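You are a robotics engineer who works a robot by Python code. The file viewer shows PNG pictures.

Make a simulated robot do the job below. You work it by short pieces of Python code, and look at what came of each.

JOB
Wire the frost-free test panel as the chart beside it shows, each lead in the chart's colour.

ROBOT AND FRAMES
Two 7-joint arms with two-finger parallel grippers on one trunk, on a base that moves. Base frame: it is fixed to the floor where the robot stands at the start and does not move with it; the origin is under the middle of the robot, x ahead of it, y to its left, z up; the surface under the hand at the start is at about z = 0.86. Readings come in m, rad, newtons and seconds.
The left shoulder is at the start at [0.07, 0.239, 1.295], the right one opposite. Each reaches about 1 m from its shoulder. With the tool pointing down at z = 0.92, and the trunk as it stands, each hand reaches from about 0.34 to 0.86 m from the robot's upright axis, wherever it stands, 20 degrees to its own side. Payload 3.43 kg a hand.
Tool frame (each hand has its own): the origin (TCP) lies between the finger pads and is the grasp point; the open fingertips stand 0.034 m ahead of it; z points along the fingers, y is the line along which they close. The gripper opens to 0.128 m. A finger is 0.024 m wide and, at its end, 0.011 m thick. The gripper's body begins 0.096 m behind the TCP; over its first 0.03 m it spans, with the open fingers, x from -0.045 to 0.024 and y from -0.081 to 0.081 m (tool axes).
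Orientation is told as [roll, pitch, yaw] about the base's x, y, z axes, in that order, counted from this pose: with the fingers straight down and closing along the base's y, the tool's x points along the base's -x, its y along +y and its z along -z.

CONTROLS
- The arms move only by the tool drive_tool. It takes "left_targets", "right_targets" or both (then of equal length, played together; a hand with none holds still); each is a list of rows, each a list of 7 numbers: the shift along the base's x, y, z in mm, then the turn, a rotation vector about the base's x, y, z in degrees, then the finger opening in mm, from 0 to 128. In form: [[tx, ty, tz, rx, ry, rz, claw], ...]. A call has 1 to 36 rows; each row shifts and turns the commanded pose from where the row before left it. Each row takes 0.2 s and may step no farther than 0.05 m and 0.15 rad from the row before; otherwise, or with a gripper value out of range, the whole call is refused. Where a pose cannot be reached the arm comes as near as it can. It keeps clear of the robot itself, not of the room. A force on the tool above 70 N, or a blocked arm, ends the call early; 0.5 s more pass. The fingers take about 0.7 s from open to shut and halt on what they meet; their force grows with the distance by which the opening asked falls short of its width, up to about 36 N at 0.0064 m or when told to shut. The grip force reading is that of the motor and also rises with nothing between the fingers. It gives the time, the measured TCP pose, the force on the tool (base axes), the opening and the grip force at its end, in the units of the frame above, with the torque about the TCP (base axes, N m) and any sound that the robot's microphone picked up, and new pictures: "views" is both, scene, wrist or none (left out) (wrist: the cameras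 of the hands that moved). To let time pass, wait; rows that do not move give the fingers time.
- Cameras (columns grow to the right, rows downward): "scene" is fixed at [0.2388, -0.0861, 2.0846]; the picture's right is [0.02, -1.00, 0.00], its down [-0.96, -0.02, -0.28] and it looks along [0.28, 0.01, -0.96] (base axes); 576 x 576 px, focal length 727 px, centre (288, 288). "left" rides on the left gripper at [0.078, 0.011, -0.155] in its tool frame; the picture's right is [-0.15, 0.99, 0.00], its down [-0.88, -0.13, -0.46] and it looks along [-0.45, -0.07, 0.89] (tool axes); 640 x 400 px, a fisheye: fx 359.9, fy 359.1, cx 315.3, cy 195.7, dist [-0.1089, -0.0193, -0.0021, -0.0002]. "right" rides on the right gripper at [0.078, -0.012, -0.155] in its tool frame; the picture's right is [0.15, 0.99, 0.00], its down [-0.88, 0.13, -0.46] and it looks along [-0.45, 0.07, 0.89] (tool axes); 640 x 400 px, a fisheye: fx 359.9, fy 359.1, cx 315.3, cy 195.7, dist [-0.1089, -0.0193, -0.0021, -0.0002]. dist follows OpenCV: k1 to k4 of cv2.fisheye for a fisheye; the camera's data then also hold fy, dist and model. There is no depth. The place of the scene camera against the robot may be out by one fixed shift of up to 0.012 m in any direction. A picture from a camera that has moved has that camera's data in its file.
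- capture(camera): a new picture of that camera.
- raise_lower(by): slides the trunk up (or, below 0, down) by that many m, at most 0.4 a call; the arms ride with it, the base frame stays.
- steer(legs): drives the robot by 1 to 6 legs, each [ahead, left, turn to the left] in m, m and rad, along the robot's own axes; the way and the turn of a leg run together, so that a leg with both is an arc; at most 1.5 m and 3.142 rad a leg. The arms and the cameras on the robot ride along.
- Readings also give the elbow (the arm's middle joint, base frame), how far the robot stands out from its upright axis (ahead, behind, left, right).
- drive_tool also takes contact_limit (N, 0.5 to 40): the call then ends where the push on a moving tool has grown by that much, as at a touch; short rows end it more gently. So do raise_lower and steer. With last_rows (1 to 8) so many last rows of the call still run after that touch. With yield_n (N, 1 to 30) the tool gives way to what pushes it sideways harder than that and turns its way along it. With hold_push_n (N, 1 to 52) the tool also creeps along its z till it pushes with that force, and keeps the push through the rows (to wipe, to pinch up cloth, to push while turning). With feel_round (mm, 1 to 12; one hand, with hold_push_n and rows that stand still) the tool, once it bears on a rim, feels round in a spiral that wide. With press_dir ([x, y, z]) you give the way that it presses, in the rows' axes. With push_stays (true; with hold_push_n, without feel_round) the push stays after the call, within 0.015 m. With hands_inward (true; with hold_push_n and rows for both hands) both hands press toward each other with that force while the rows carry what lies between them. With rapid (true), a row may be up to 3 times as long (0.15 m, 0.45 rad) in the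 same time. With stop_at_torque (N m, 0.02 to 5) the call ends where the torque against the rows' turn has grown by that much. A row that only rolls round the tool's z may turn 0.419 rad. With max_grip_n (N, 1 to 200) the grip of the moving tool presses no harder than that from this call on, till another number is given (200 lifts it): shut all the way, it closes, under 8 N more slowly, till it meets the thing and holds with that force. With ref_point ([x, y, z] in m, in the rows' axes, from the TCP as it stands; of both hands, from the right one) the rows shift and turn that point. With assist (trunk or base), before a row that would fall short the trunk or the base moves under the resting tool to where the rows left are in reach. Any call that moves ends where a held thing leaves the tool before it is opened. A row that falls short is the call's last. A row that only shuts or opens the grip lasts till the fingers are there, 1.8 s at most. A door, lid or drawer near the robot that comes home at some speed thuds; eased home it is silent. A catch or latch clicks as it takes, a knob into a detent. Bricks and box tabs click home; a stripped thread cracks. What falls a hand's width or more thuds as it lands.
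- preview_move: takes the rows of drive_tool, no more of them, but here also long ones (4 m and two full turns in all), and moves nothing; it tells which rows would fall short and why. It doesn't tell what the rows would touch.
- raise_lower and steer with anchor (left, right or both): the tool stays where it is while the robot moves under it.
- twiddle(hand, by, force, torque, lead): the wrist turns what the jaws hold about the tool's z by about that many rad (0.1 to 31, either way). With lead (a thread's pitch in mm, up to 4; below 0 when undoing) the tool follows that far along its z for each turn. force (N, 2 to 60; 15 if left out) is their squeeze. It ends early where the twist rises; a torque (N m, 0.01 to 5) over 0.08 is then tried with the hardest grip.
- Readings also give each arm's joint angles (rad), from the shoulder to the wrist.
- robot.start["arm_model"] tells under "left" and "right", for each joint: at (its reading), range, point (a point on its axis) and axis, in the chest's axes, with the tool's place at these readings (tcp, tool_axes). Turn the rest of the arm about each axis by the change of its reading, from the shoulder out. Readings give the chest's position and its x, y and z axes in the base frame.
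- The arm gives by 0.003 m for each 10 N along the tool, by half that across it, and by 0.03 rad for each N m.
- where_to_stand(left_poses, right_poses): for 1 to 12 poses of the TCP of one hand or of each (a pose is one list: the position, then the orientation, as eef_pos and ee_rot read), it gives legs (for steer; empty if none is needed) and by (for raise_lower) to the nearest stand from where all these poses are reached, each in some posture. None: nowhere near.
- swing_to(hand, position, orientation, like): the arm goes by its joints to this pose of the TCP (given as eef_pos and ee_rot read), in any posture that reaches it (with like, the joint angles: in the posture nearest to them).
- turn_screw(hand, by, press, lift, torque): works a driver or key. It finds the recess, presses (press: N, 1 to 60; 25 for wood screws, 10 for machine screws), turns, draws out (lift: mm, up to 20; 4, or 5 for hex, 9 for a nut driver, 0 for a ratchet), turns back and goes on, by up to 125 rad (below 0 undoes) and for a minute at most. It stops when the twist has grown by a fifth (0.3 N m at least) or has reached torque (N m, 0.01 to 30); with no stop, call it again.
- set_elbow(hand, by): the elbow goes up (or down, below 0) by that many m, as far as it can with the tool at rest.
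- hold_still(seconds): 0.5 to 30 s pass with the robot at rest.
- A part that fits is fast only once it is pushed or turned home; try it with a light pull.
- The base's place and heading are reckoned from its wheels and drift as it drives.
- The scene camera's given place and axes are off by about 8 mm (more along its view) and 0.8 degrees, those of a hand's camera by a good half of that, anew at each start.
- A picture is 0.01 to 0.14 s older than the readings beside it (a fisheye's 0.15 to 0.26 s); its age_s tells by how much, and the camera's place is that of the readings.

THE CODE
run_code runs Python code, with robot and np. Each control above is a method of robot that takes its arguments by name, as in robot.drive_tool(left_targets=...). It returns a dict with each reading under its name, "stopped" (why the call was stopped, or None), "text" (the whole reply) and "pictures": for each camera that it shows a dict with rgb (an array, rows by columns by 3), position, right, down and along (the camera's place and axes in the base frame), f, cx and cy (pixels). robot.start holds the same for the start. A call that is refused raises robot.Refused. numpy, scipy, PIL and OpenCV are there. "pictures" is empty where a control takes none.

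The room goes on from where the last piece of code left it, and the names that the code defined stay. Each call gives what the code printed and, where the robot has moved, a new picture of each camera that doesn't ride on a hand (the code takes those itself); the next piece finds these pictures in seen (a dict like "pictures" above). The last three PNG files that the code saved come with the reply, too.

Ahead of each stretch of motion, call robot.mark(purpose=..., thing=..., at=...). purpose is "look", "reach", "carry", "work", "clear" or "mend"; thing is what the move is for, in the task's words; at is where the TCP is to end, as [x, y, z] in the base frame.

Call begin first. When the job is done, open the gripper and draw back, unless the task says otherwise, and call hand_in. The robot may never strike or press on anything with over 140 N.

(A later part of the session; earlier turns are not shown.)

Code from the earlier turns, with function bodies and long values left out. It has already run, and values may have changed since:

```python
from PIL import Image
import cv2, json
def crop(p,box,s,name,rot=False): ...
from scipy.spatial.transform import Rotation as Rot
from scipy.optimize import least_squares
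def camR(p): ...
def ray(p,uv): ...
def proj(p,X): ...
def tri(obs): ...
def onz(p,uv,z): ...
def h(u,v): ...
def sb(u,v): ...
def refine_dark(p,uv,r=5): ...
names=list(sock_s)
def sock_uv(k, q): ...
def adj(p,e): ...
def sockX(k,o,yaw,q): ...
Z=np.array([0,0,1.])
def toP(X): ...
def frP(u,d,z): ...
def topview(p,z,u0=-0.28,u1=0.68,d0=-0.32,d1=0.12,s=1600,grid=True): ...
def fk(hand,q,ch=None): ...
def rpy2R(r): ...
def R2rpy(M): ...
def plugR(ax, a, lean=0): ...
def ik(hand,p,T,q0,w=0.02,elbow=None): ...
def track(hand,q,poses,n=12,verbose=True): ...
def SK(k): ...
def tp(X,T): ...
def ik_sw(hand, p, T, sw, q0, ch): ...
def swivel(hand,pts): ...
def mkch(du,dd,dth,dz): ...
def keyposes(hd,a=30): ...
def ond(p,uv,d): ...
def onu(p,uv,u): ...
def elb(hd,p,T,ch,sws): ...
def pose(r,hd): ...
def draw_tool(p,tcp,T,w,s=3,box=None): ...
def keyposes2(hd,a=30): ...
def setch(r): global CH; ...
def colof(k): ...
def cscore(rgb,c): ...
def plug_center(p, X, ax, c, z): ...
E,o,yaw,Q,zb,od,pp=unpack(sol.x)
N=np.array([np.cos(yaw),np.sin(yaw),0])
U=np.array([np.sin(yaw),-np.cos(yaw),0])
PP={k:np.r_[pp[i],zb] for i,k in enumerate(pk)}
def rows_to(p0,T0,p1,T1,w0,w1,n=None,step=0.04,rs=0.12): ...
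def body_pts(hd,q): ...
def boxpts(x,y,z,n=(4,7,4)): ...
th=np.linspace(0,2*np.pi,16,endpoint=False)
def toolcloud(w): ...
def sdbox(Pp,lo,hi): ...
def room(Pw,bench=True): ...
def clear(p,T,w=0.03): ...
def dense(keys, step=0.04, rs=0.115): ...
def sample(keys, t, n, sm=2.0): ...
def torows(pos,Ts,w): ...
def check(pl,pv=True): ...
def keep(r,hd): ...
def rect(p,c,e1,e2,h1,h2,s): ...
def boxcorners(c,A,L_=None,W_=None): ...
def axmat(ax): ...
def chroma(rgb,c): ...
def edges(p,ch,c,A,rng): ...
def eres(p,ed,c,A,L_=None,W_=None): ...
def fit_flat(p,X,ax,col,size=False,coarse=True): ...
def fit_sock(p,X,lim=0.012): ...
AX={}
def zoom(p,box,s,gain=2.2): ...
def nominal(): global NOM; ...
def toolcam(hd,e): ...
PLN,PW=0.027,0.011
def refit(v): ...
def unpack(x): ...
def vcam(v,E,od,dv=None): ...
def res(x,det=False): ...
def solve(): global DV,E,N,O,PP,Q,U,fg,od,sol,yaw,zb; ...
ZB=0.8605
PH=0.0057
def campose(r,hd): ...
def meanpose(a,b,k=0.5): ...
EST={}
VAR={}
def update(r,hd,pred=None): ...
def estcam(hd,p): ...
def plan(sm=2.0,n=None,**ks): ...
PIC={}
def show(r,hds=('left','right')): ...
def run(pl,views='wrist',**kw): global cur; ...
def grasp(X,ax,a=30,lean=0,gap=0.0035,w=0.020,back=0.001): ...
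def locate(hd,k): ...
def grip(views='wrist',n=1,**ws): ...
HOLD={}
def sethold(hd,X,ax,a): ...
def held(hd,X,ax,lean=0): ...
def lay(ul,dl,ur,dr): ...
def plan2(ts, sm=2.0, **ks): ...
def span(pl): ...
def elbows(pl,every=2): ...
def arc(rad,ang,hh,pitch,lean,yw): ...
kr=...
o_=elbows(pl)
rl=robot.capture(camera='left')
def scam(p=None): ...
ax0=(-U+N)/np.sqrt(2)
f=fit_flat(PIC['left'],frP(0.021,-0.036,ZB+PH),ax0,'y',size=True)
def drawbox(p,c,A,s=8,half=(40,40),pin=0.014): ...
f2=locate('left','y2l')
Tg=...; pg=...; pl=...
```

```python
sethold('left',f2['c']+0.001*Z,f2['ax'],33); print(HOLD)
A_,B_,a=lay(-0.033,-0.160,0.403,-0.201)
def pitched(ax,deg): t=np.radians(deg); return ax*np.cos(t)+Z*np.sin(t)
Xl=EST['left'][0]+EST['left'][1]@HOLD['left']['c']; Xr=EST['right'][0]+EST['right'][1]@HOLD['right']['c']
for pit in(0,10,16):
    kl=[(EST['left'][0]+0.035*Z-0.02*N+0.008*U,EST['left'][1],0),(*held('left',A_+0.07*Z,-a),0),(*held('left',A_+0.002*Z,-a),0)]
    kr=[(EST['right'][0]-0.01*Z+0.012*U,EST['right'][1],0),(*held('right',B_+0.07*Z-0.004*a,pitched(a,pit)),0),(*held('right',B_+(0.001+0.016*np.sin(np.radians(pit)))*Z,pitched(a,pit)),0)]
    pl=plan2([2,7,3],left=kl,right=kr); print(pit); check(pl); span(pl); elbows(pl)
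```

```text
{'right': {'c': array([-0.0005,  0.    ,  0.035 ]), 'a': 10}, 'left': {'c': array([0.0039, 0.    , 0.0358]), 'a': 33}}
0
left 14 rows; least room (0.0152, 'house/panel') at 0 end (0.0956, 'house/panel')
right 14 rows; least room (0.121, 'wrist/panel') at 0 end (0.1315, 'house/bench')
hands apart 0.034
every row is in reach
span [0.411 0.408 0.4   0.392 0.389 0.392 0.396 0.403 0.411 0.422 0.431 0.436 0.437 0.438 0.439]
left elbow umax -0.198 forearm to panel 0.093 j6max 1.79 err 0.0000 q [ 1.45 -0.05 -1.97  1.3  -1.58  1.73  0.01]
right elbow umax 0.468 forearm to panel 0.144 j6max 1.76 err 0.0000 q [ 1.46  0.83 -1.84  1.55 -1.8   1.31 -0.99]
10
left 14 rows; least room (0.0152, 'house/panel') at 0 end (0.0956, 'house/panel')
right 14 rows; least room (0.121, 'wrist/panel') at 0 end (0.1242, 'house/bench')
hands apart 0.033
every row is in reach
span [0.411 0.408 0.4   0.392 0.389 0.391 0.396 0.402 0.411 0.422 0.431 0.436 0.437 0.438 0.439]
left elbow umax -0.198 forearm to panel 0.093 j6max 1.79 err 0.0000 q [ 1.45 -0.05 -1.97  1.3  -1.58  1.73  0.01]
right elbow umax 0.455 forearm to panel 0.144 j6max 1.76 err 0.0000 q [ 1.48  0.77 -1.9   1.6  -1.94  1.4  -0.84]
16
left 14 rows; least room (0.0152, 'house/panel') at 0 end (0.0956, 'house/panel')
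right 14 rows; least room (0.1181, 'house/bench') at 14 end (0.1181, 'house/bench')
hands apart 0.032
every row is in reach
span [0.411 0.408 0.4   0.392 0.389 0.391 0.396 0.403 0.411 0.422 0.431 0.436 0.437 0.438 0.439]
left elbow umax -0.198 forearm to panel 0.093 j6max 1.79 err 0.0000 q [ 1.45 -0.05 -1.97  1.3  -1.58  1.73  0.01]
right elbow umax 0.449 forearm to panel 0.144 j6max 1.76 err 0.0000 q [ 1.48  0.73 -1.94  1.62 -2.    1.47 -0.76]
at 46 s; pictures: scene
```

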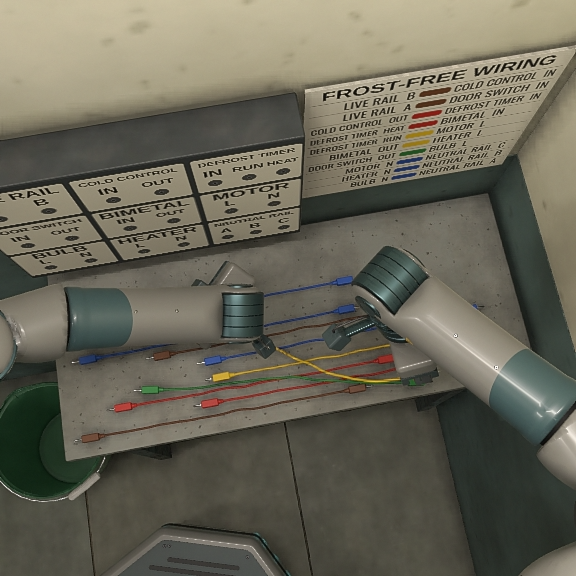

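```python
pit=5
kl=[(EST['left'][0]+0.04*Z-0.024*N,EST['left'][1],0),(*held('left',A_+0.08*Z,-a),0),(*held('left',A_+0.0025*Z,-a),0)]
kr=[(EST['right'][0]-0.01*Z+0.052*U,EST['right'][1],0),(*held('right',B_+0.08*Z,pitched(a,pit)),0),(*held('right',B_+0.0025*Z,pitched(a,pit)),0)]
pl=plan2([2,7,3],left=kl,right=kr); check(pl); span(pl); o_=elbows(pl)
assert o_['right']<0.472
robot.mark(purpose='carry',thing='rear yellow lead, to the front of the bench',at=list(map(float,kl[-1][0])))
r=run(pl)
Image.fromarray(np.hstack([PIC['left']['rgb'],PIC['right']['rgb']])).save('a.png')
```

```text
left 14 rows; least room (0.0152, 'house/panel') at 0 end (0.0956, 'house/panel')
right 14 rows; least room (0.121, 'wrist/panel') at 0 end (0.1284, 'house/bench')
hands apart 0.056
every row is in reach
span [0.411 0.413 0.418 0.423 0.424 0.422 0.422 0.424 0.427 0.432 0.437 0.438 0.438 0.438 0.438]
left elbow umax -0.197 forearm to panel 0.091 j6max 1.80 err 0.0000 q [ 1.45 -0.05 -1.97  1.3  -1.58  1.73  0.01]
right elbow umax 0.464 forearm to panel 0.152 j6max 1.76 err 0.0000 q [ 1.47  0.8  -1.87  1.58 -1.87  1.36 -0.91]
l [-0.0171 -0.1605  0.9003] F [-0.4 -0.4  0.5] w 0.0105 35.7 q [ 1.49 -0.06 -2.03  1.31 -1.53  1.69  0.01] el [-0.19 -0.18  1.25]
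r [ 0.3937 -0.1998  0.9028] F [ 0.8 -0.1  1.1] w 0.0108 36.2 q [ 1.48  0.8  -1.87  1.59 -1.87  1.36 -0.9 ] el [ 0.45 -0.49  1.26]
  off [ 2.2  1.2 -1. ] [ 0.24 -0.07 -0.14]
  off [-0.3  1.   1.1] [-0.17 -0.13 -0.18]
at 49 s; pictures: scene, a.png
```

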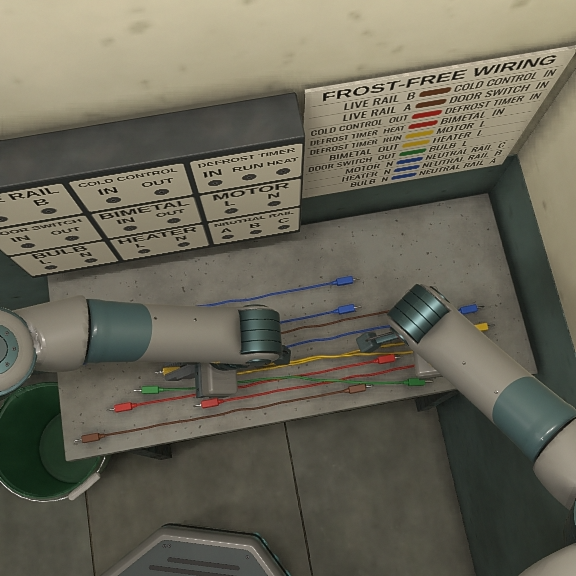

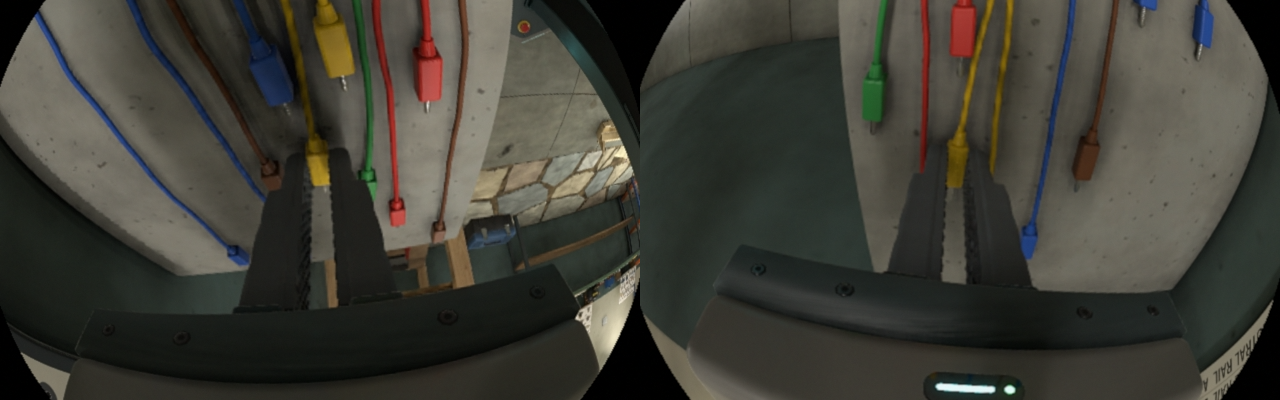

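```python
PP['y2l']=A_.copy();PP['y2r']=B_.copy();AX['y2l']=-a;AX['y2r']=a.copy()
robot.mark(purpose='clear',thing='yellow lead',at=list(map(float,EST['left'][0]+0.04*Z)))
r=grip(views='none',n=2,left=18,right=18)
TILT=28
def pregrasp(ld,ll,lr,h=0.03):
    gl=grasp(PP[ld+'l'],AX[ld+'l'],TILT,-ll); gr=grasp(PP[ld+'r'],AX[ld+'r'],TILT,lr)
    return [(g[0]+h*Z-h*np.tan(np.radians(l_))*N,g[1],24) for g,l_ in((gl,ll),(gr,lr))],gl,gr
(kl_,kr_),gl,gr=pregrasp('b3',10,10)
pl_,Tl_=EST['left'];pr_,Tr_=EST['right']
kl=[(pl_+0.04*Z,Tl_,18),(kl_[0]+0.015*Z-0.02*N+0.03*U,kl_[1],24),kl_]
kr=[(pr_+0.04*Z,Tr_,18),(kr_[0]+0.015*Z-0.02*N+0.03*U,kr_[1],24),kr_]
pl=plan2([1.5,4.5,1.5],left=kl,right=kr); check(pl); elbows(pl); print(clear(*gl),clear(*gr))
```

```text
l [-0.0172 -0.16    0.9001] F [ 0.1 -0.2 -0.2] w 0.0177 0.0 q [ 1.49 -0.06 -2.03  1.31 -1.53  1.69  0.01] el [-0.19 -0.18  1.25]
r [ 0.3935 -0.2     0.903 ] F [ 0.  -0.4 -1. ] w 0.0179 0.1 q [ 1.48  0.8  -1.87  1.59 -1.87  1.36 -0.9 ] el [ 0.45 -0.49  1.26]
  off [ 1.6  0.7 -0.6] [0.26 0.05 0.02]
  off [-0.7  0.5  0.6] [-0.17  0.07 -0.01]
left 10 rows; least room (0.0117, 'house/panel') at 10 end (0.0117, 'house/panel')
right 10 rows; least room (0.0133, 'house/panel') at 10 end (0.0133, 'house/panel')
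hands apart 0.035
every row is in reach
left elbow umax -0.197 forearm to panel 0.053 j6max 1.71 err 0.0000 q [ 1.61  0.28 -2.07  1.57 -1.68  1.57  0.07]
right elbow umax 0.458 forearm to panel 0.055 j6max 1.48 err 0.0000 q [ 1.5   0.4  -1.89  1.43 -2.06  1.47 -0.66]
(0.0073, 'house/panel') (0.0088, 'house/panel')
at 50 s; pictures: scene
```

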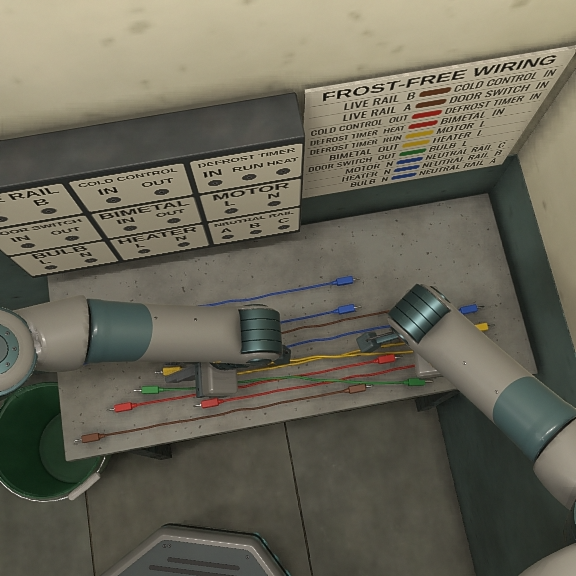

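```python
robot.mark(purpose='reach',thing='blue lead (BULB N - NEUTRAL RAIL A)',at=list(map(float,gl[0])))
r=run(pl)
fl=locate('left','b3l'); fr=locate('right','b3r')
Image.fromarray(np.hstack([drawbox(PIC['left'],fl['c'],axmat(fl['ax']),7,(60,50)),drawbox(PIC['right'],fr['c'],axmat(fr['ax']),7,(60,50))])).save('a.png')
```

```text
l [-0.1465 -0.0655  0.9327] F [-0.2 -0.8 -0.3] w 0.0225 0.1 q [ 1.61  0.28 -2.07  1.58 -1.69  1.57  0.08] el [-0.34 -0.14  1.3 ]
r [ 0.259  -0.0681  0.932 ] F [-0.5 -0.3 -0.1] w 0.0227 0.0 q [ 1.49  0.4  -1.89  1.44 -2.07  1.46 -0.66] el [ 0.34 -0.36  1.26]
  off [0.4 0.7 0. ] [-0.2   0.16 -0.09]
  off [ 0.1 -0.7 -1.5] [-0.07 -0.1   0.06]
b3l moved [ 3.  -0.4  0. ] turn 0.8 83 0.3
b3r moved [ 1.  -0.2  0. ] turn 1.7 79 0.59
at 53 s; pictures: scene, a.png
```

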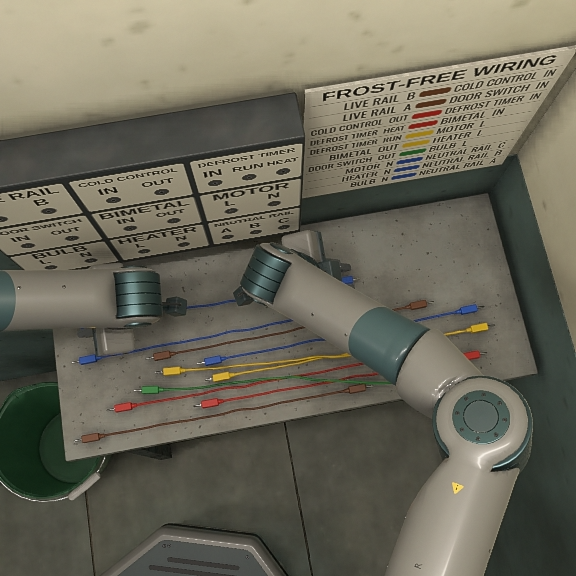

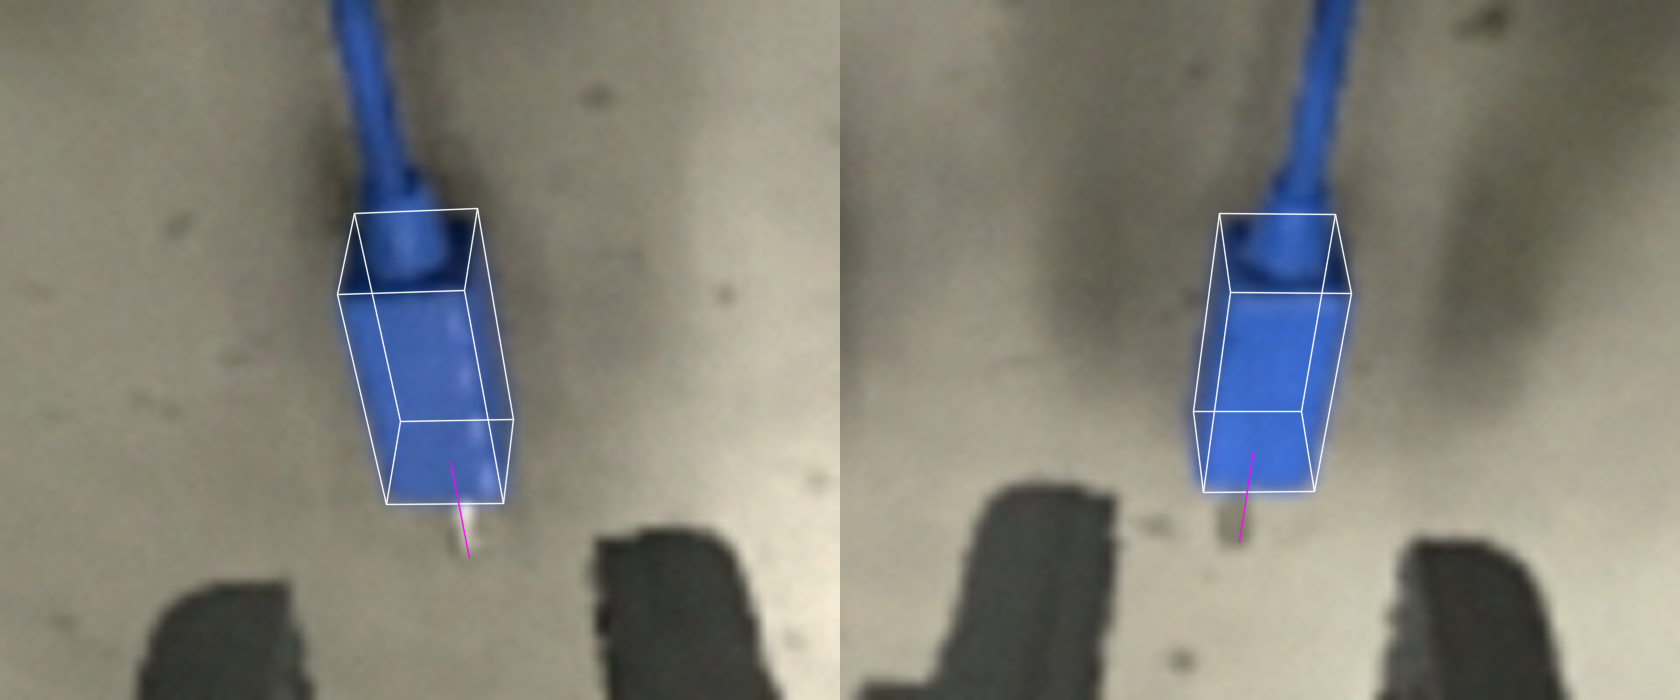

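```python
PW=0.0116
def take(fl,fr,ll,lr,gapl,gapr,w=19,back=0.001,sl=0,sr=0):
    gl=grasp(fl['c']+sl*N,fl['ax'],TILT,-ll,gapl,w/1000,back); gr=grasp(fr['c']+sr*N,fr['ax'],TILT,lr,gapr,w/1000,back)
    pl=plan2([2,2],sm=1,left=[(gl[0]+0.011*Z-0.001*N*ll/10,gl[1],w),(*gl,w)],right=[(gr[0]+0.011*Z-0.001*N*lr/10,gr[1],w),(*gr,w)])
    for hd in pl: pl[hd][2][1:]=w
    check(pl,False); r=run(pl,contact_limit=3,views='none')
    dz=[EST[hd][0][2]-g[0][2] for hd,g in(('left',gl),('right',gr))]; print('height left over',np.round(dz,4))
    if max(dz)>0.002: return None
    r=grip(left=0,right=0)
    for hd,f,ln in(('left',fl,ll),('right',fr,lr)): sethold(hd,f['c']+Z*0.0055*np.sin(np.radians(ln)),f['ax'],TILT)
    print(HOLD); return r
def handpics(name='a.png',s=7,half=(60,50)):
    ims=[]
    for hd in('left','right'):
        p,T=EST[hd]; ims.append(drawbox(PIC[hd],p+T@HOLD[hd]['c'],T@holdA(hd),s,half))
    Image.fromarray(np.hstack(ims)).save(name)
def holdA(hd): return HOLD[hd].get('A',plugR(N,HOLD[hd]['a']).T@axmat(N))
fl['ax']=(fl['ax']+AX['b3l'])/2; fr['ax']=(fr['ax']+AX['b3r'])/2
r=take(fl,fr,10,10,0.0008,0.0008)
if r: handpics()
```

```text
left 5 rows; least room (0.0065, 'house/panel') at 3 end (0.0072, 'house/panel')
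right 5 rows; least room (0.0098, 'house/panel') at 3 end (0.0106, 'house/panel')
hands apart 0.034
l [-0.1434 -0.0601  0.8995] F [-0.4 -0.2 -0.4] w 0.0189 0.1 q [ 1.55  0.26 -2.08  1.51 -1.73  1.54  0.07] el [-0.33 -0.14  1.28]
r [ 0.26   -0.0625  0.9   ] F [ 0.4 -0.1  0. ] w 0.0189 0.0 q [ 1.45  0.38 -1.9   1.37 -2.09  1.42 -0.67] el [ 0.33 -0.36  1.24]
  off [-0.7 -0.1 -0.3] [-0.09 -0.02  0.01]
  off [ 1.1 -1.2  1.2] [ 0.03  0.06 -0.2 ]
height left over [-0.0001  0.0004]
l [-0.1436 -0.0601  0.9003] F [-1.3  0.2  2.4] w 0.0108 36.3 q [ 1.55  0.26 -2.08  1.51 -1.72  1.54  0.07] el [-0.33 -0.14  1.27]
r [ 0.2605 -0.0625  0.9003] F [-1.3  0.3  0.6] w 0.0108 36.2 q [ 1.45  0.38 -1.9   1.37 -2.09  1.42 -0.68] el [ 0.33 -0.36  1.24]
  off [0.4 0.3 0.7] [-0.11 -0.03  0.18]
  off [ 0.5 -1.   0.9] [ 0.01  0.14 -0.18]
{'right': {'c': array([0.0017, 0.    , 0.0371]), 'a': 28}, 'left': {'c': array([0.0009, 0.    , 0.0376]), 'a': 28}}
at 56 s; pictures: scene, a.png
```

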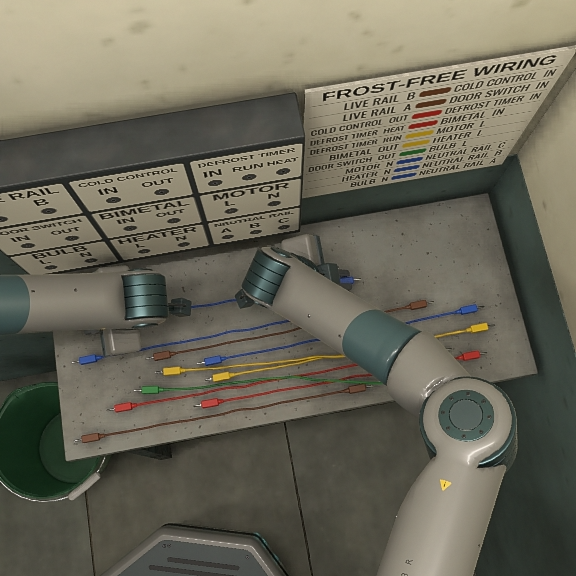

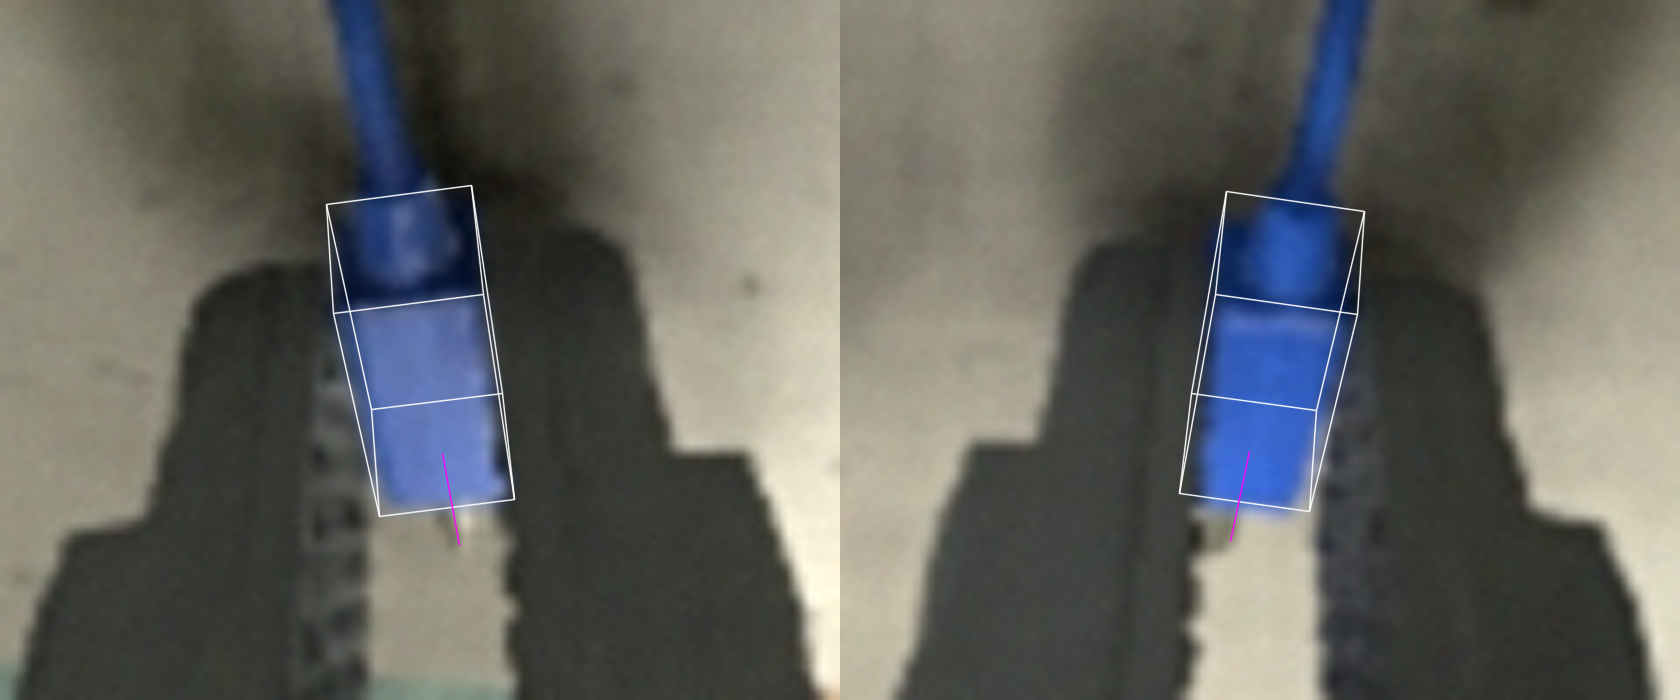

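```python
PIN=0.014
def tip_t(hd): return HOLD[hd]['c']+holdA(hd)[:,0]*(PLN/2+PIN)
def aimT(hd,ax=None):
    return axmat(N if ax is None else ax)@holdA(hd).T
def attip(hd,X,ax=None):
    T=aimT(hd,ax); return np.array(X)-T@tip_t(hd),T
def plugpos(hd): return EST[hd][0]+EST[hd][1]@HOLD[hd]['c']
def tippos(hd): return EST[hd][0]+EST[hd][1]@tip_t(hd)
def atplug(hd,X,ax): T=aimT(hd,ax); return np.array(X)-T@HOLD[hd]['c'],T
def tipcheck(pl):
    for hd in pl:
        if hd in HOLD: print(hd,'tip d max %.4f'%toP(pl[hd][0]+pl[hd][1]@tip_t(hd))[:,1].max())
def yawax(hd,deg):
    t=np.radians(deg); return N*np.cos(t)+(-U if hd=='left' else U)*np.sin(t)
Xl,Xr=plugpos('left'),plugpos('right'); ul,dl,_=toP(Xl); ur,dr,_=toP(Xr)
kl=[(EST['left'][0]+0.04*Z-0.02*N,EST['left'][1],0),(*atplug('left',frP(ul+0.012,-0.085,0.99),yawax('left',55)),0),(*attip('left',SK('UN')-0.035*N+0.02*Z-0.015*U),0),(*attip('left',SK('UN')-0.012*N),0)]
kr=[(EST['right'][0]+0.04*Z-0.02*N,EST['right'][1],0),(*atplug('right',frP(ur-0.035,-0.085,0.99),yawax('right',55)),0),(*attip('right',SK('NA')-0.035*N+0.02*Z+0.03*U),0),(*attip('right',SK('NA')-0.012*N),0)]
pl=plan2([1.5,5.5,8.5,2],left=kl,right=kr); check(pl); span(pl); elbows(pl); tipcheck(pl)
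```

```text
left 20 rows; least room (0.0074, 'house/panel') at 0 end (0.0661, 'house/panel')
right 20 rows; least room (0.0099, 'house/panel') at 0 end (0.0652, 'house/panel')
hands apart 0.033
every row is in reach
span [0.437 0.437 0.436 0.433 0.425 0.417 0.409 0.4   0.391 0.378 0.363 0.347 0.332 0.316 0.3   0.284 0.268 0.25  0.229 0.213 0.207]
left elbow umax -0.332 forearm to panel 0.060 j6max 1.60 err 0.0000 q [ 1.87  0.47 -2.05  2.   -1.96  1.28 -1.23]
right elbow umax 0.382 forearm to panel 0.062 j6max 1.48 err 0.0000 q [ 1.72  0.45 -1.86  1.78 -1.94  1.09 -1.97]
left tip d max -0.0120
right tip d max -0.0120
at 56 s; pictures: scene
```

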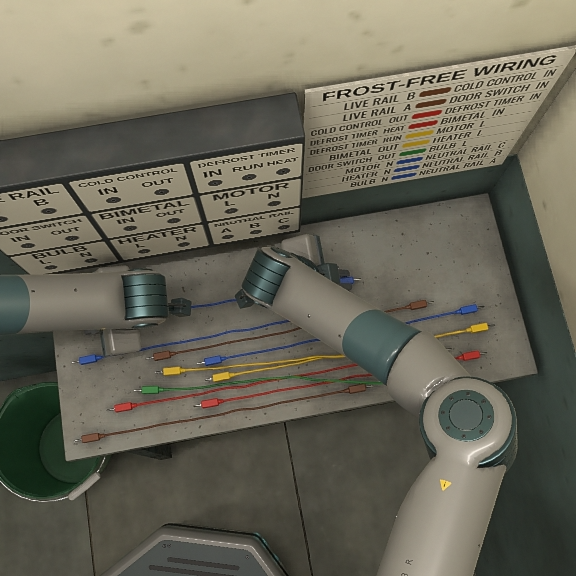

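```python
robot.mark(purpose='carry',thing='blue lead to BULB N and NEUTRAL RAIL A',at=list(map(float,kl[-1][0])))
r=run(pl)
def overlay(hd,sk,s=2):
    im=cv2.resize(PIC[hd]['rgb'],None,fx=s,fy=s,interpolation=cv2.INTER_CUBIC)
    for k in names:
        X=SK(k); c=X+0.009*(np.outer(np.cos(th),U)+np.outer(np.sin(th),Z)); uv=(proj(PIC[hd],c)+.5)*s-.5
        cv2.polylines(im,[np.round(uv).astype(np.int32)],True,(255,0,0) if k==sk else (0,255,0),1,cv2.LINE_AA)
    return im
Image.fromarray(overlay('left','UN')).save('b.png');Image.fromarray(overlay('right','NA')).save('c.png'); handpics()
```

```text
l [-0.1098 -0.0572  1.0607] F [-0.5 -0.1 -0.2] w 0.0108 35.7 q [ 1.87  0.48 -2.04  2.01 -1.96  1.3  -1.22] el [-0.42 -0.15  1.4 ]
r [ 0.0963 -0.0559  1.0599] F [-0.7 -0.7 -0.2] w 0.0108 36.4 q [ 1.73  0.45 -1.87  1.78 -1.94  1.09 -1.96] el [ 0.35 -0.37  1.35]
  off [-1.7 -0.2  1.3] [ 0.05 -0.24  0.04]
  off [-1.8  1.7 -0.6] [-0.09  0.2  -0.16]
at 60 s; pictures: scene, b.png, c.png, a.png
```

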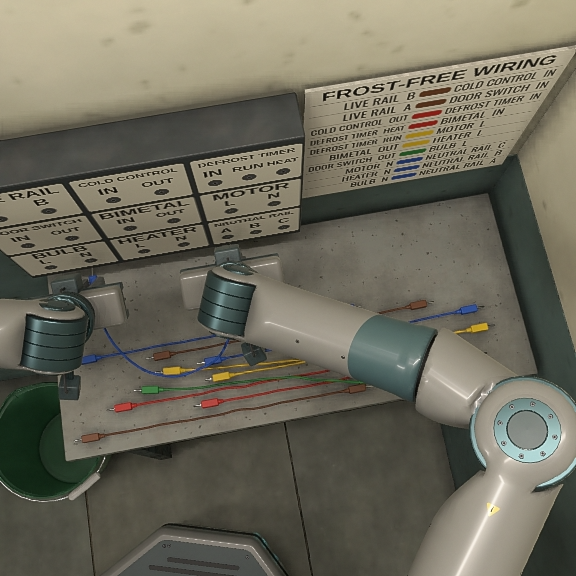

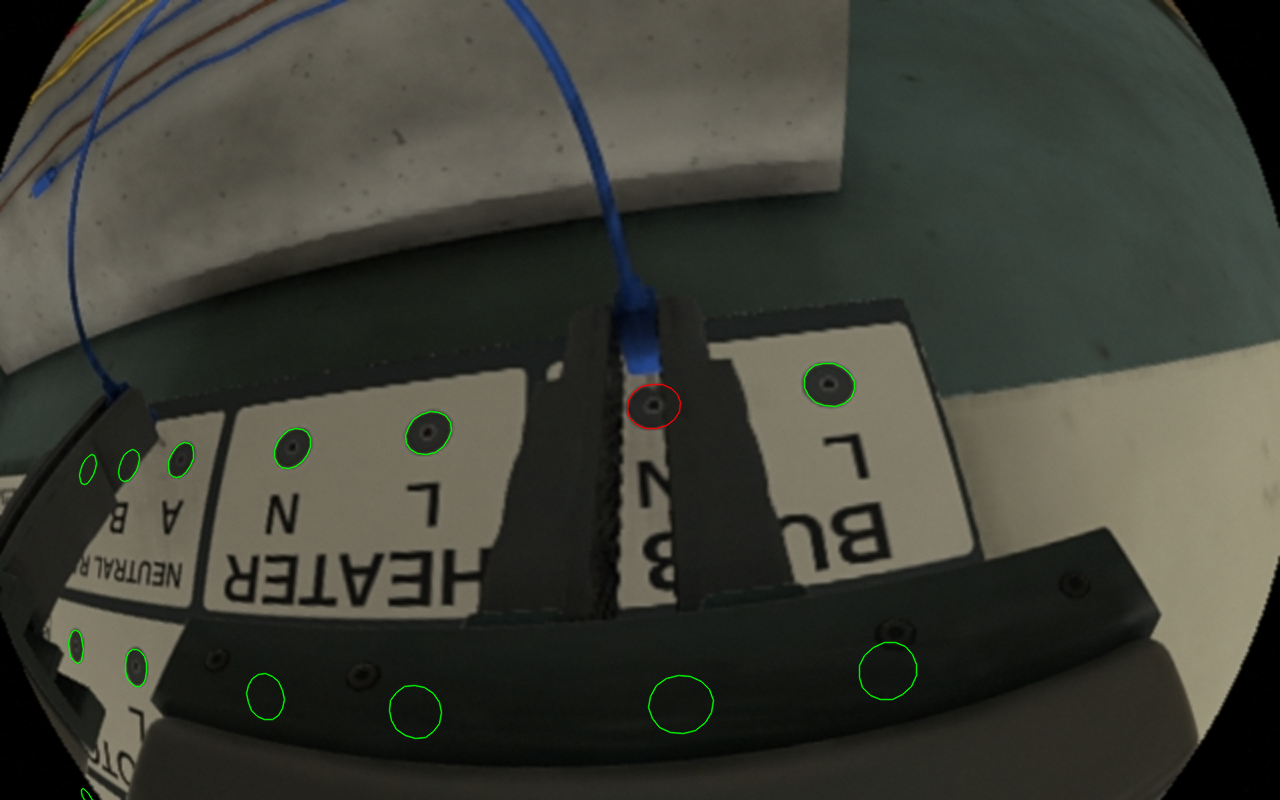

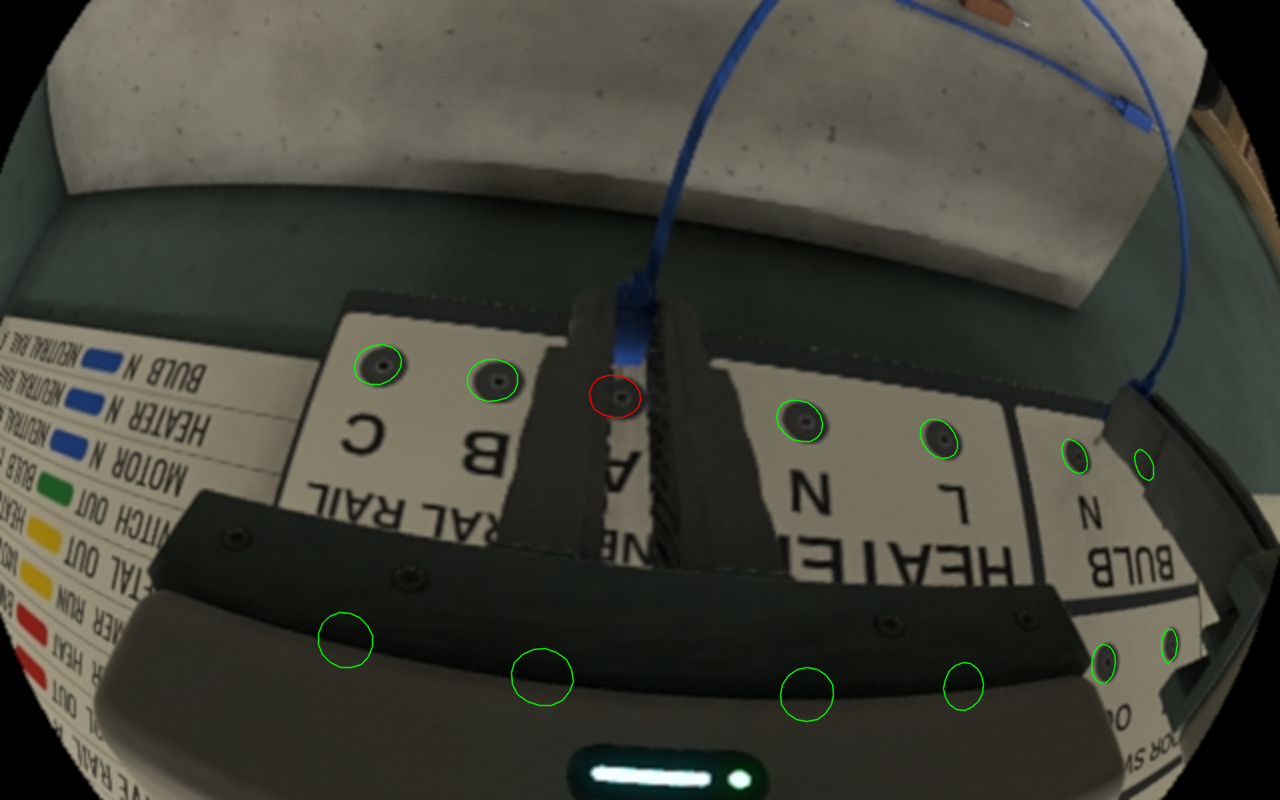

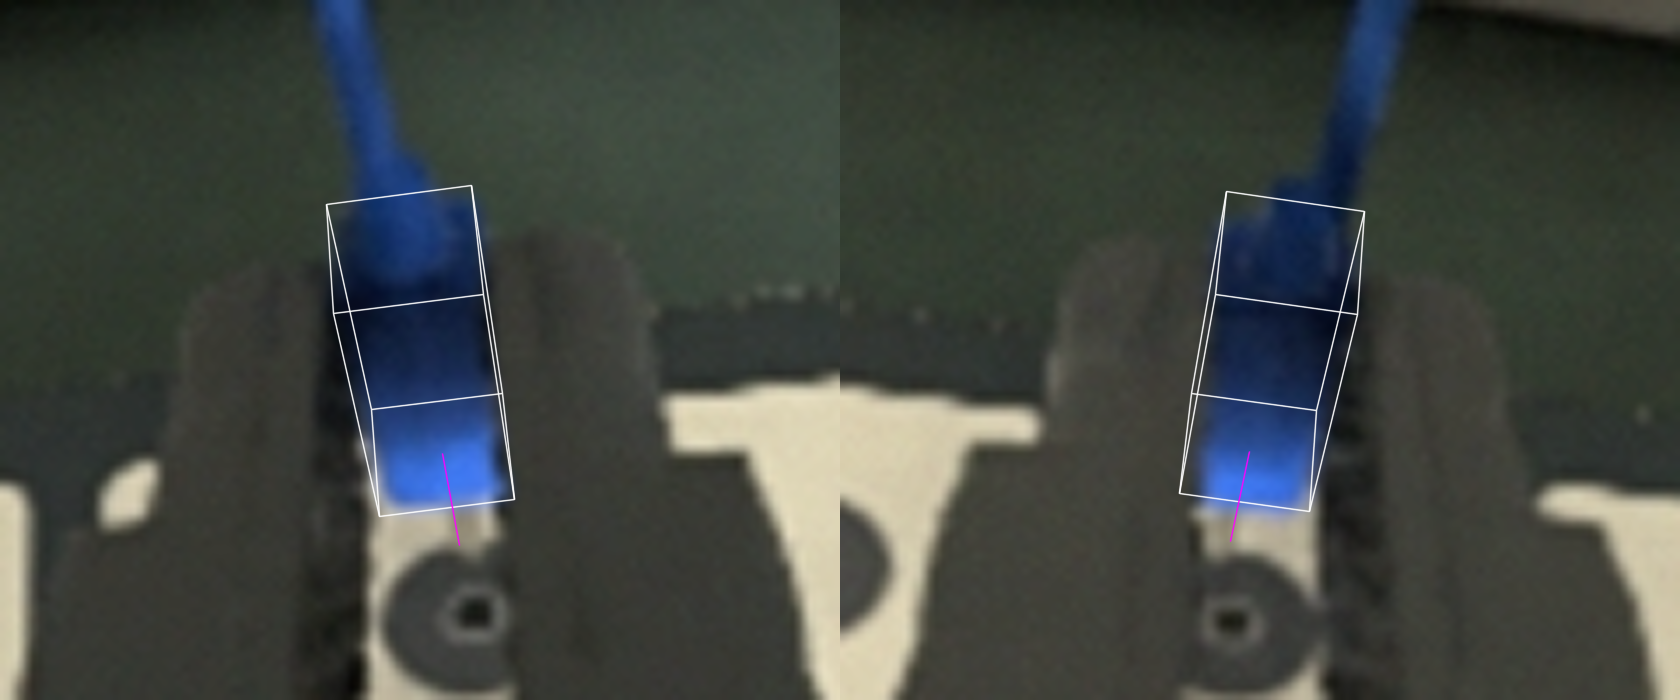

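```python
def fit_hole(p,X,lim=0.005):
    s=10000; im,Wp=rect(p,X,U,-Z,0.012,0.012,s); g=im.astype(float).mean(2)
    yy,xx=np.mgrid[-40:41,-40:41]; d=np.hypot(xx,yy); a=d<17; b=(d>23)&(d<35); ker=b/b.sum()-a/a.sum()
    g=np.minimum(g,np.percentile(g[90:150,90:150],90)); sc=cv2.filter2D(g,-1,ker); n=120; m=int(lim*s); sub=sc[n-m:n+m,n-m:n+m]; i,j=np.unravel_index(sub.argmax(),sub.shape)
    Xc=Wp[n-m+i,n-m+j]; return dict(X=Xc,uv=proj(p,Xc),score=sub.max()/g[90:150,90:150].mean())
def visible(hd,X):
    p=PIC[hd]; uv=proj(p,X); 
    if not(15<uv[0]<625 and 15<uv[1]<385) or np.hypot(uv[0]-315,uv[1]-196)>300: return False
    t,T=EST[hd]; o=T.T@(p['position']-t); x=T.T@(X-t); pts=np.linspace(o,x,120)
    return sdbox(pts,(-.04,-.07,-.16),(.023,.07,-.1)).min()>0.003 and sdbox(pts,(-.014,-.028,-.1),(.014,.028,.034)).min()>0.002
USED=set(); PV=[]
def see(hd,sk,quiet=False):
    p=PIC[hd]; obs={}
    for k in names:
        if k!=sk and k not in USED and visible(hd,SK(k)):
            f=fit_sock(p,SK(k),0.006)
            if f and f['rms']<0.25 and abs(f['r']-0.009)<0.0007 and f['n']>45: obs[k]=f['uv']
    fh=fit_hole(p,SK(sk)); ks=list(obs)+[sk]; uv=np.array(list(obs.values())+[fh['uv']]); Xs=np.array([SK(k) for k in ks]); wt=np.r_[np.ones(len(obs))/0.4,1/0.15][:,None]
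    t,T=EST[hd]
    def cam(x):
        c=dict(p); Rz=Rot.from_rotvec(x[3:]).as_matrix(); c['position']=t+Rz@(p['position']-t)+x[:3]
        for k in('right','down','along'): c[k]=Rz@p[k]
        return c
    so=least_squares(lambda x:np.r_[((proj(cam(x),Xs)-uv)*wt).ravel(),x[:3]/0.0015,x[3:]/0.002],np.zeros(6),x_scale=0.001); x=so.x
    EST[hd]=(t+x[:3],Rot.from_rotvec(x[3:]).as_matrix()@T); PIC[hd]=cam(x); VAR[hd]=0.1
    PV.append(dict(cam=hd,p=p,sock=dict(zip(ks,uv))))
    print(hd,'sees',list(obs),'hole score %.2f'%fh['score'],'shift',np.round(np.array([x[:3]@a for a in(U,N,Z)])*1000,1),'rot',np.round(np.degrees(x[3:]),2),'res %.2f'%np.abs(proj(cam(x),Xs)-uv).max())
def pinview(hd,sk,s=12,half=(30,42)):
    p,T=EST[hd]; c=p+T@HOLD[hd]['c']; A=T@holdA(hd); pc=PIC[hd]; uv0=proj(pc,c); x0,y0=int(uv0[0]-half[0]),int(uv0[1]-half[1]+8)
    im=pc['rgb'][y0:y0+2*half[1],x0:x0+2*half[0]].astype(float); im=np.clip(255*(im/np.percentile(im,99))**0.75,0,255).astype(np.uint8)
    im=cv2.resize(im,None,fx=s,fy=s,interpolation=cv2.INTER_CUBIC); tf=lambda X:tuple(np.round((proj(pc,X)-[x0,y0]+.5)*s-.5).astype(int))
    for X in boxcorners(c,A): cv2.circle(im,tf(X),3,(255,255,255),-1)
    tip=c+A[:,0]*(PLN/2+PIN)
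    cv2.drawMarker(im,tf(tip),(255,0,255),cv2.MARKER_CROSS,14,1); cv2.drawMarker(im,tf(c-A[:,0]*(PLN/2+.0095)),(255,0,255),cv2.MARKER_CROSS,10,1)
    for sg in(-1,1): cv2.circle(im,tf(tip-0.001*A[:,0]+sg*0.002*A[:,1]),2,(255,0,255),-1)
    if sk: cv2.drawMarker(im,tf(SK(sk)),(0,255,0),cv2.MARKER_CROSS,14,1)
    return im
def sideview(hd,s=10,half=(30,30)):
    o='left' if hd=='right' else 'right'; p,T=EST[hd]; return drawbox(PIC[o],p+T@HOLD[hd]['c'],T@holdA(hd),s,half)
see('left','UN'); see('right','NA')
Image.fromarray(np.hstack([pinview('left','UN'),pinview('right','NA')])).save('a.png')
Image.fromarray(np.hstack([sideview('left'),sideview('right')])).save('b.png')
for hd,k in(('left','UN'),('right','NA')): print(hd,np.round((toP(tippos(hd))-toP(SK(k)))*1000,1))
Sc=scam(); print(tri([(Sc,(107,335)),(PIC['left'],h(517,0))]))
```

```text
left sees ['UL', 'HL', 'HN', 'NA'] hole score 0.65 shift [-0.2 -0.4  0.5] rot [-0.   -0.   -0.02] res 0.34
right sees ['DI', 'UN', 'HL', 'HN', 'NB', 'NC'] hole score 0.49 shift [ 2.4 -0.3 -0.1] rot [ 0.03  0.04 -0.07] res 0.27
left [  0.1 -13.2   1.1]
right [  1.6 -12.8  -0.5]
(array([0.4456, 0.1754, 1.0017]), [array([4.7, 7.8]), array([13.6, 20.7])])
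at 60 s; pictures: a.png, b.png
```

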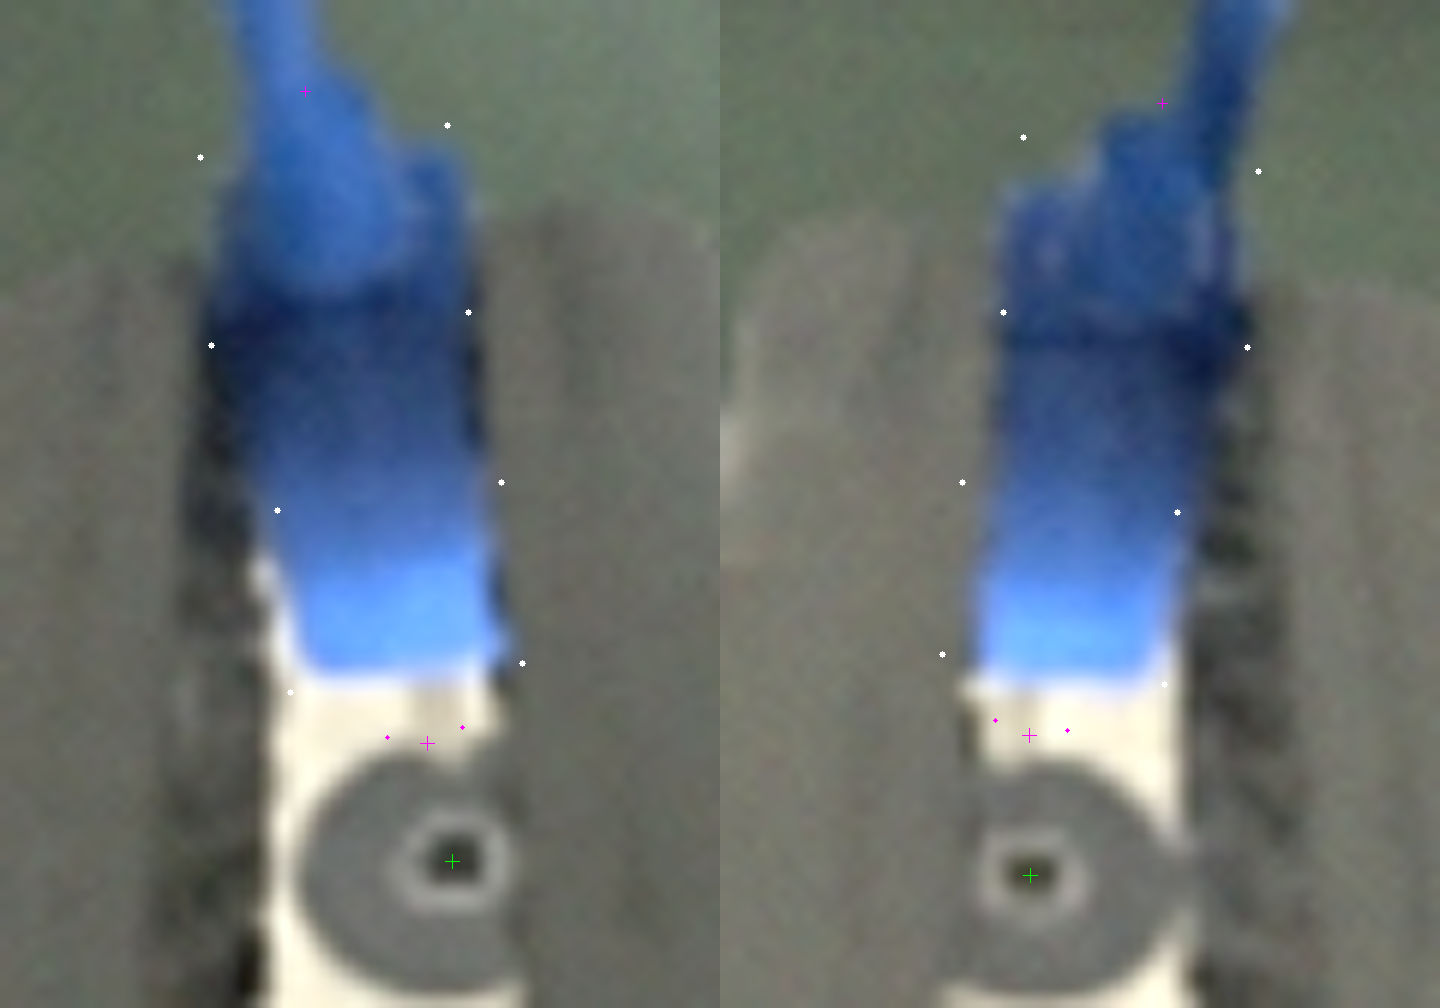

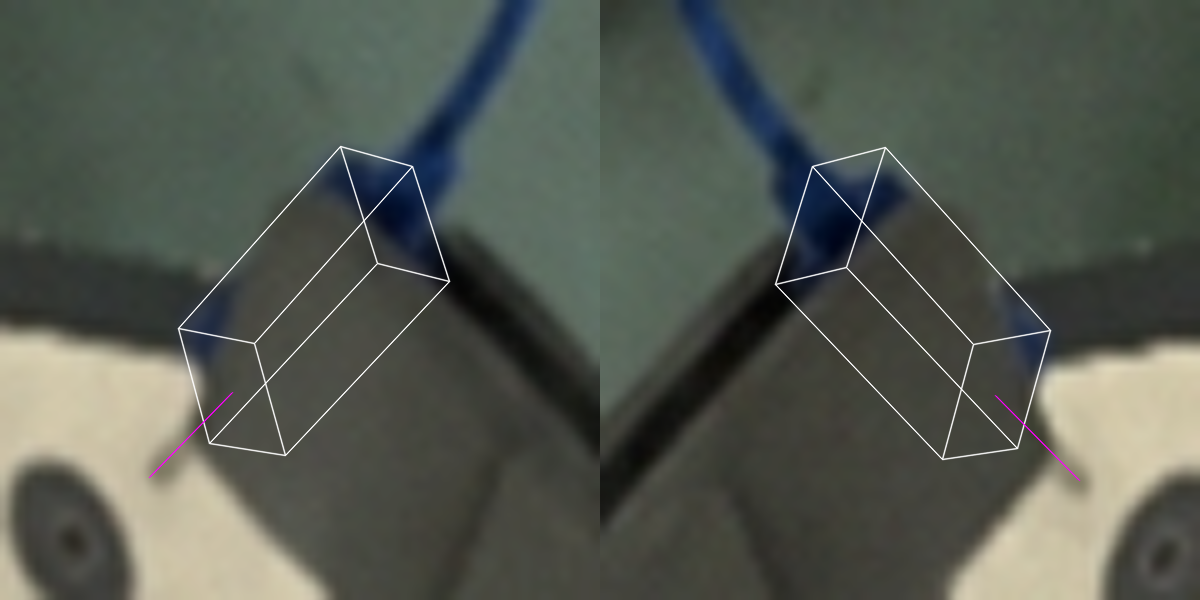

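```python
HOLD['left']['c'][1]+=0.0007; HOLD['right']['c'][1]-=0.0011
def depth(hd,k): return np.round((toP(tippos(hd))-toP(SK(k)))*1000,1)
def Fp(r,hd): return np.round([np.dot(r[hd+'_force'],a) for a in(U,N,Z)],1)
hd,k='left','UN'
robot.mark(purpose='work',thing='blue plug into BULB N',at=list(map(float,attip(hd,SK(k)+PIN*N)[0])))
pl={hd:sample([(*EST[hd],0),(*attip(hd,SK(k)-0.005*N),0),(*attip(hd,SK(k)+0.016*N),0)],np.array([0,2,9.]),9,0)}
r=run(pl,contact_limit=6); print(depth(hd,k)); print(r['text'])
Image.fromarray(pinview(hd,k)).save('a.png')
```

```text
STOPPED stopped in row 6 (left hand): the force on the tool changed by as much as was asked; the commanded pose now lies on the row's line, as far along as the tool got
["stopped in row 6 (left hand): the force on the tool changed by as much as was asked; the commanded pose now lies on the row's line, as far along as the tool got"]
l [-0.1105 -0.047   1.0581] F [ 0.6 -1.7 -1.3] w 0.0108 35.8 q [ 1.88  0.48 -2.05  1.97 -1.95  1.26 -1.26] el [-0.42 -0.15  1.4 ]
  off [-18.3  -2.4  -2.2] [ 0.05  0.28 -0.48]
[-0.9 -2.8 -2.4]
time_s: 61.9
left_eef_pos: [0.5201, 0.202, 1.058]
left_ee_rot: [0.002, -0.484, 0.185]
left_force: [-1.6, -0.9, -1.3]
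left_torque: [-0.02, 0.14, 0.01]
left_width: 0.0108
left_grasp_force: 35.8
left_joint angles: [1.876, 0.476, -2.054, 1.974, -1.95, 1.265, -1.262]
left_elbow: [0.3576, 0.4888, 1.4019]
right_eef_pos: [0.5508, -0.0021, 1.0586]
right_ee_rot: [-0.001, -0.485, 0.19]
right_force: [0.2, -0.4, 0.2]
right_torque: [0.01, 0.04, -0.01]
right_width: 0.0108
right_grasp_force: 36.0
right_joint angles: [1.731, 0.447, -1.868, 1.78, -1.937, 1.089, -1.967]
right_elbow: [0.2904, -0.3175, 1.3527]
left joints allow a turn about the tool's z of: [1.92, -4.712]
trunk travel left (down, up): [-0.777, 0.163]
robot x, y, heading: [-0.1397, 0.1334, -0.102]
stands out: [0.726, 0.299, 0.489, 0.471]
chest position: [-0.1295, 0.1277, 1.2964]
chest axes: [[0.9945, -0.1044, -0.0047], [0.1044, 0.9945, 0.0], [0.0047, -0.0005, 1.0]]
stopped in row 6 (left hand): the force on the tool changed by as much as was asked; the commanded pose now lies on the row's line, as far along as the tool got
at 62 s; pictures: scene, a.png
```

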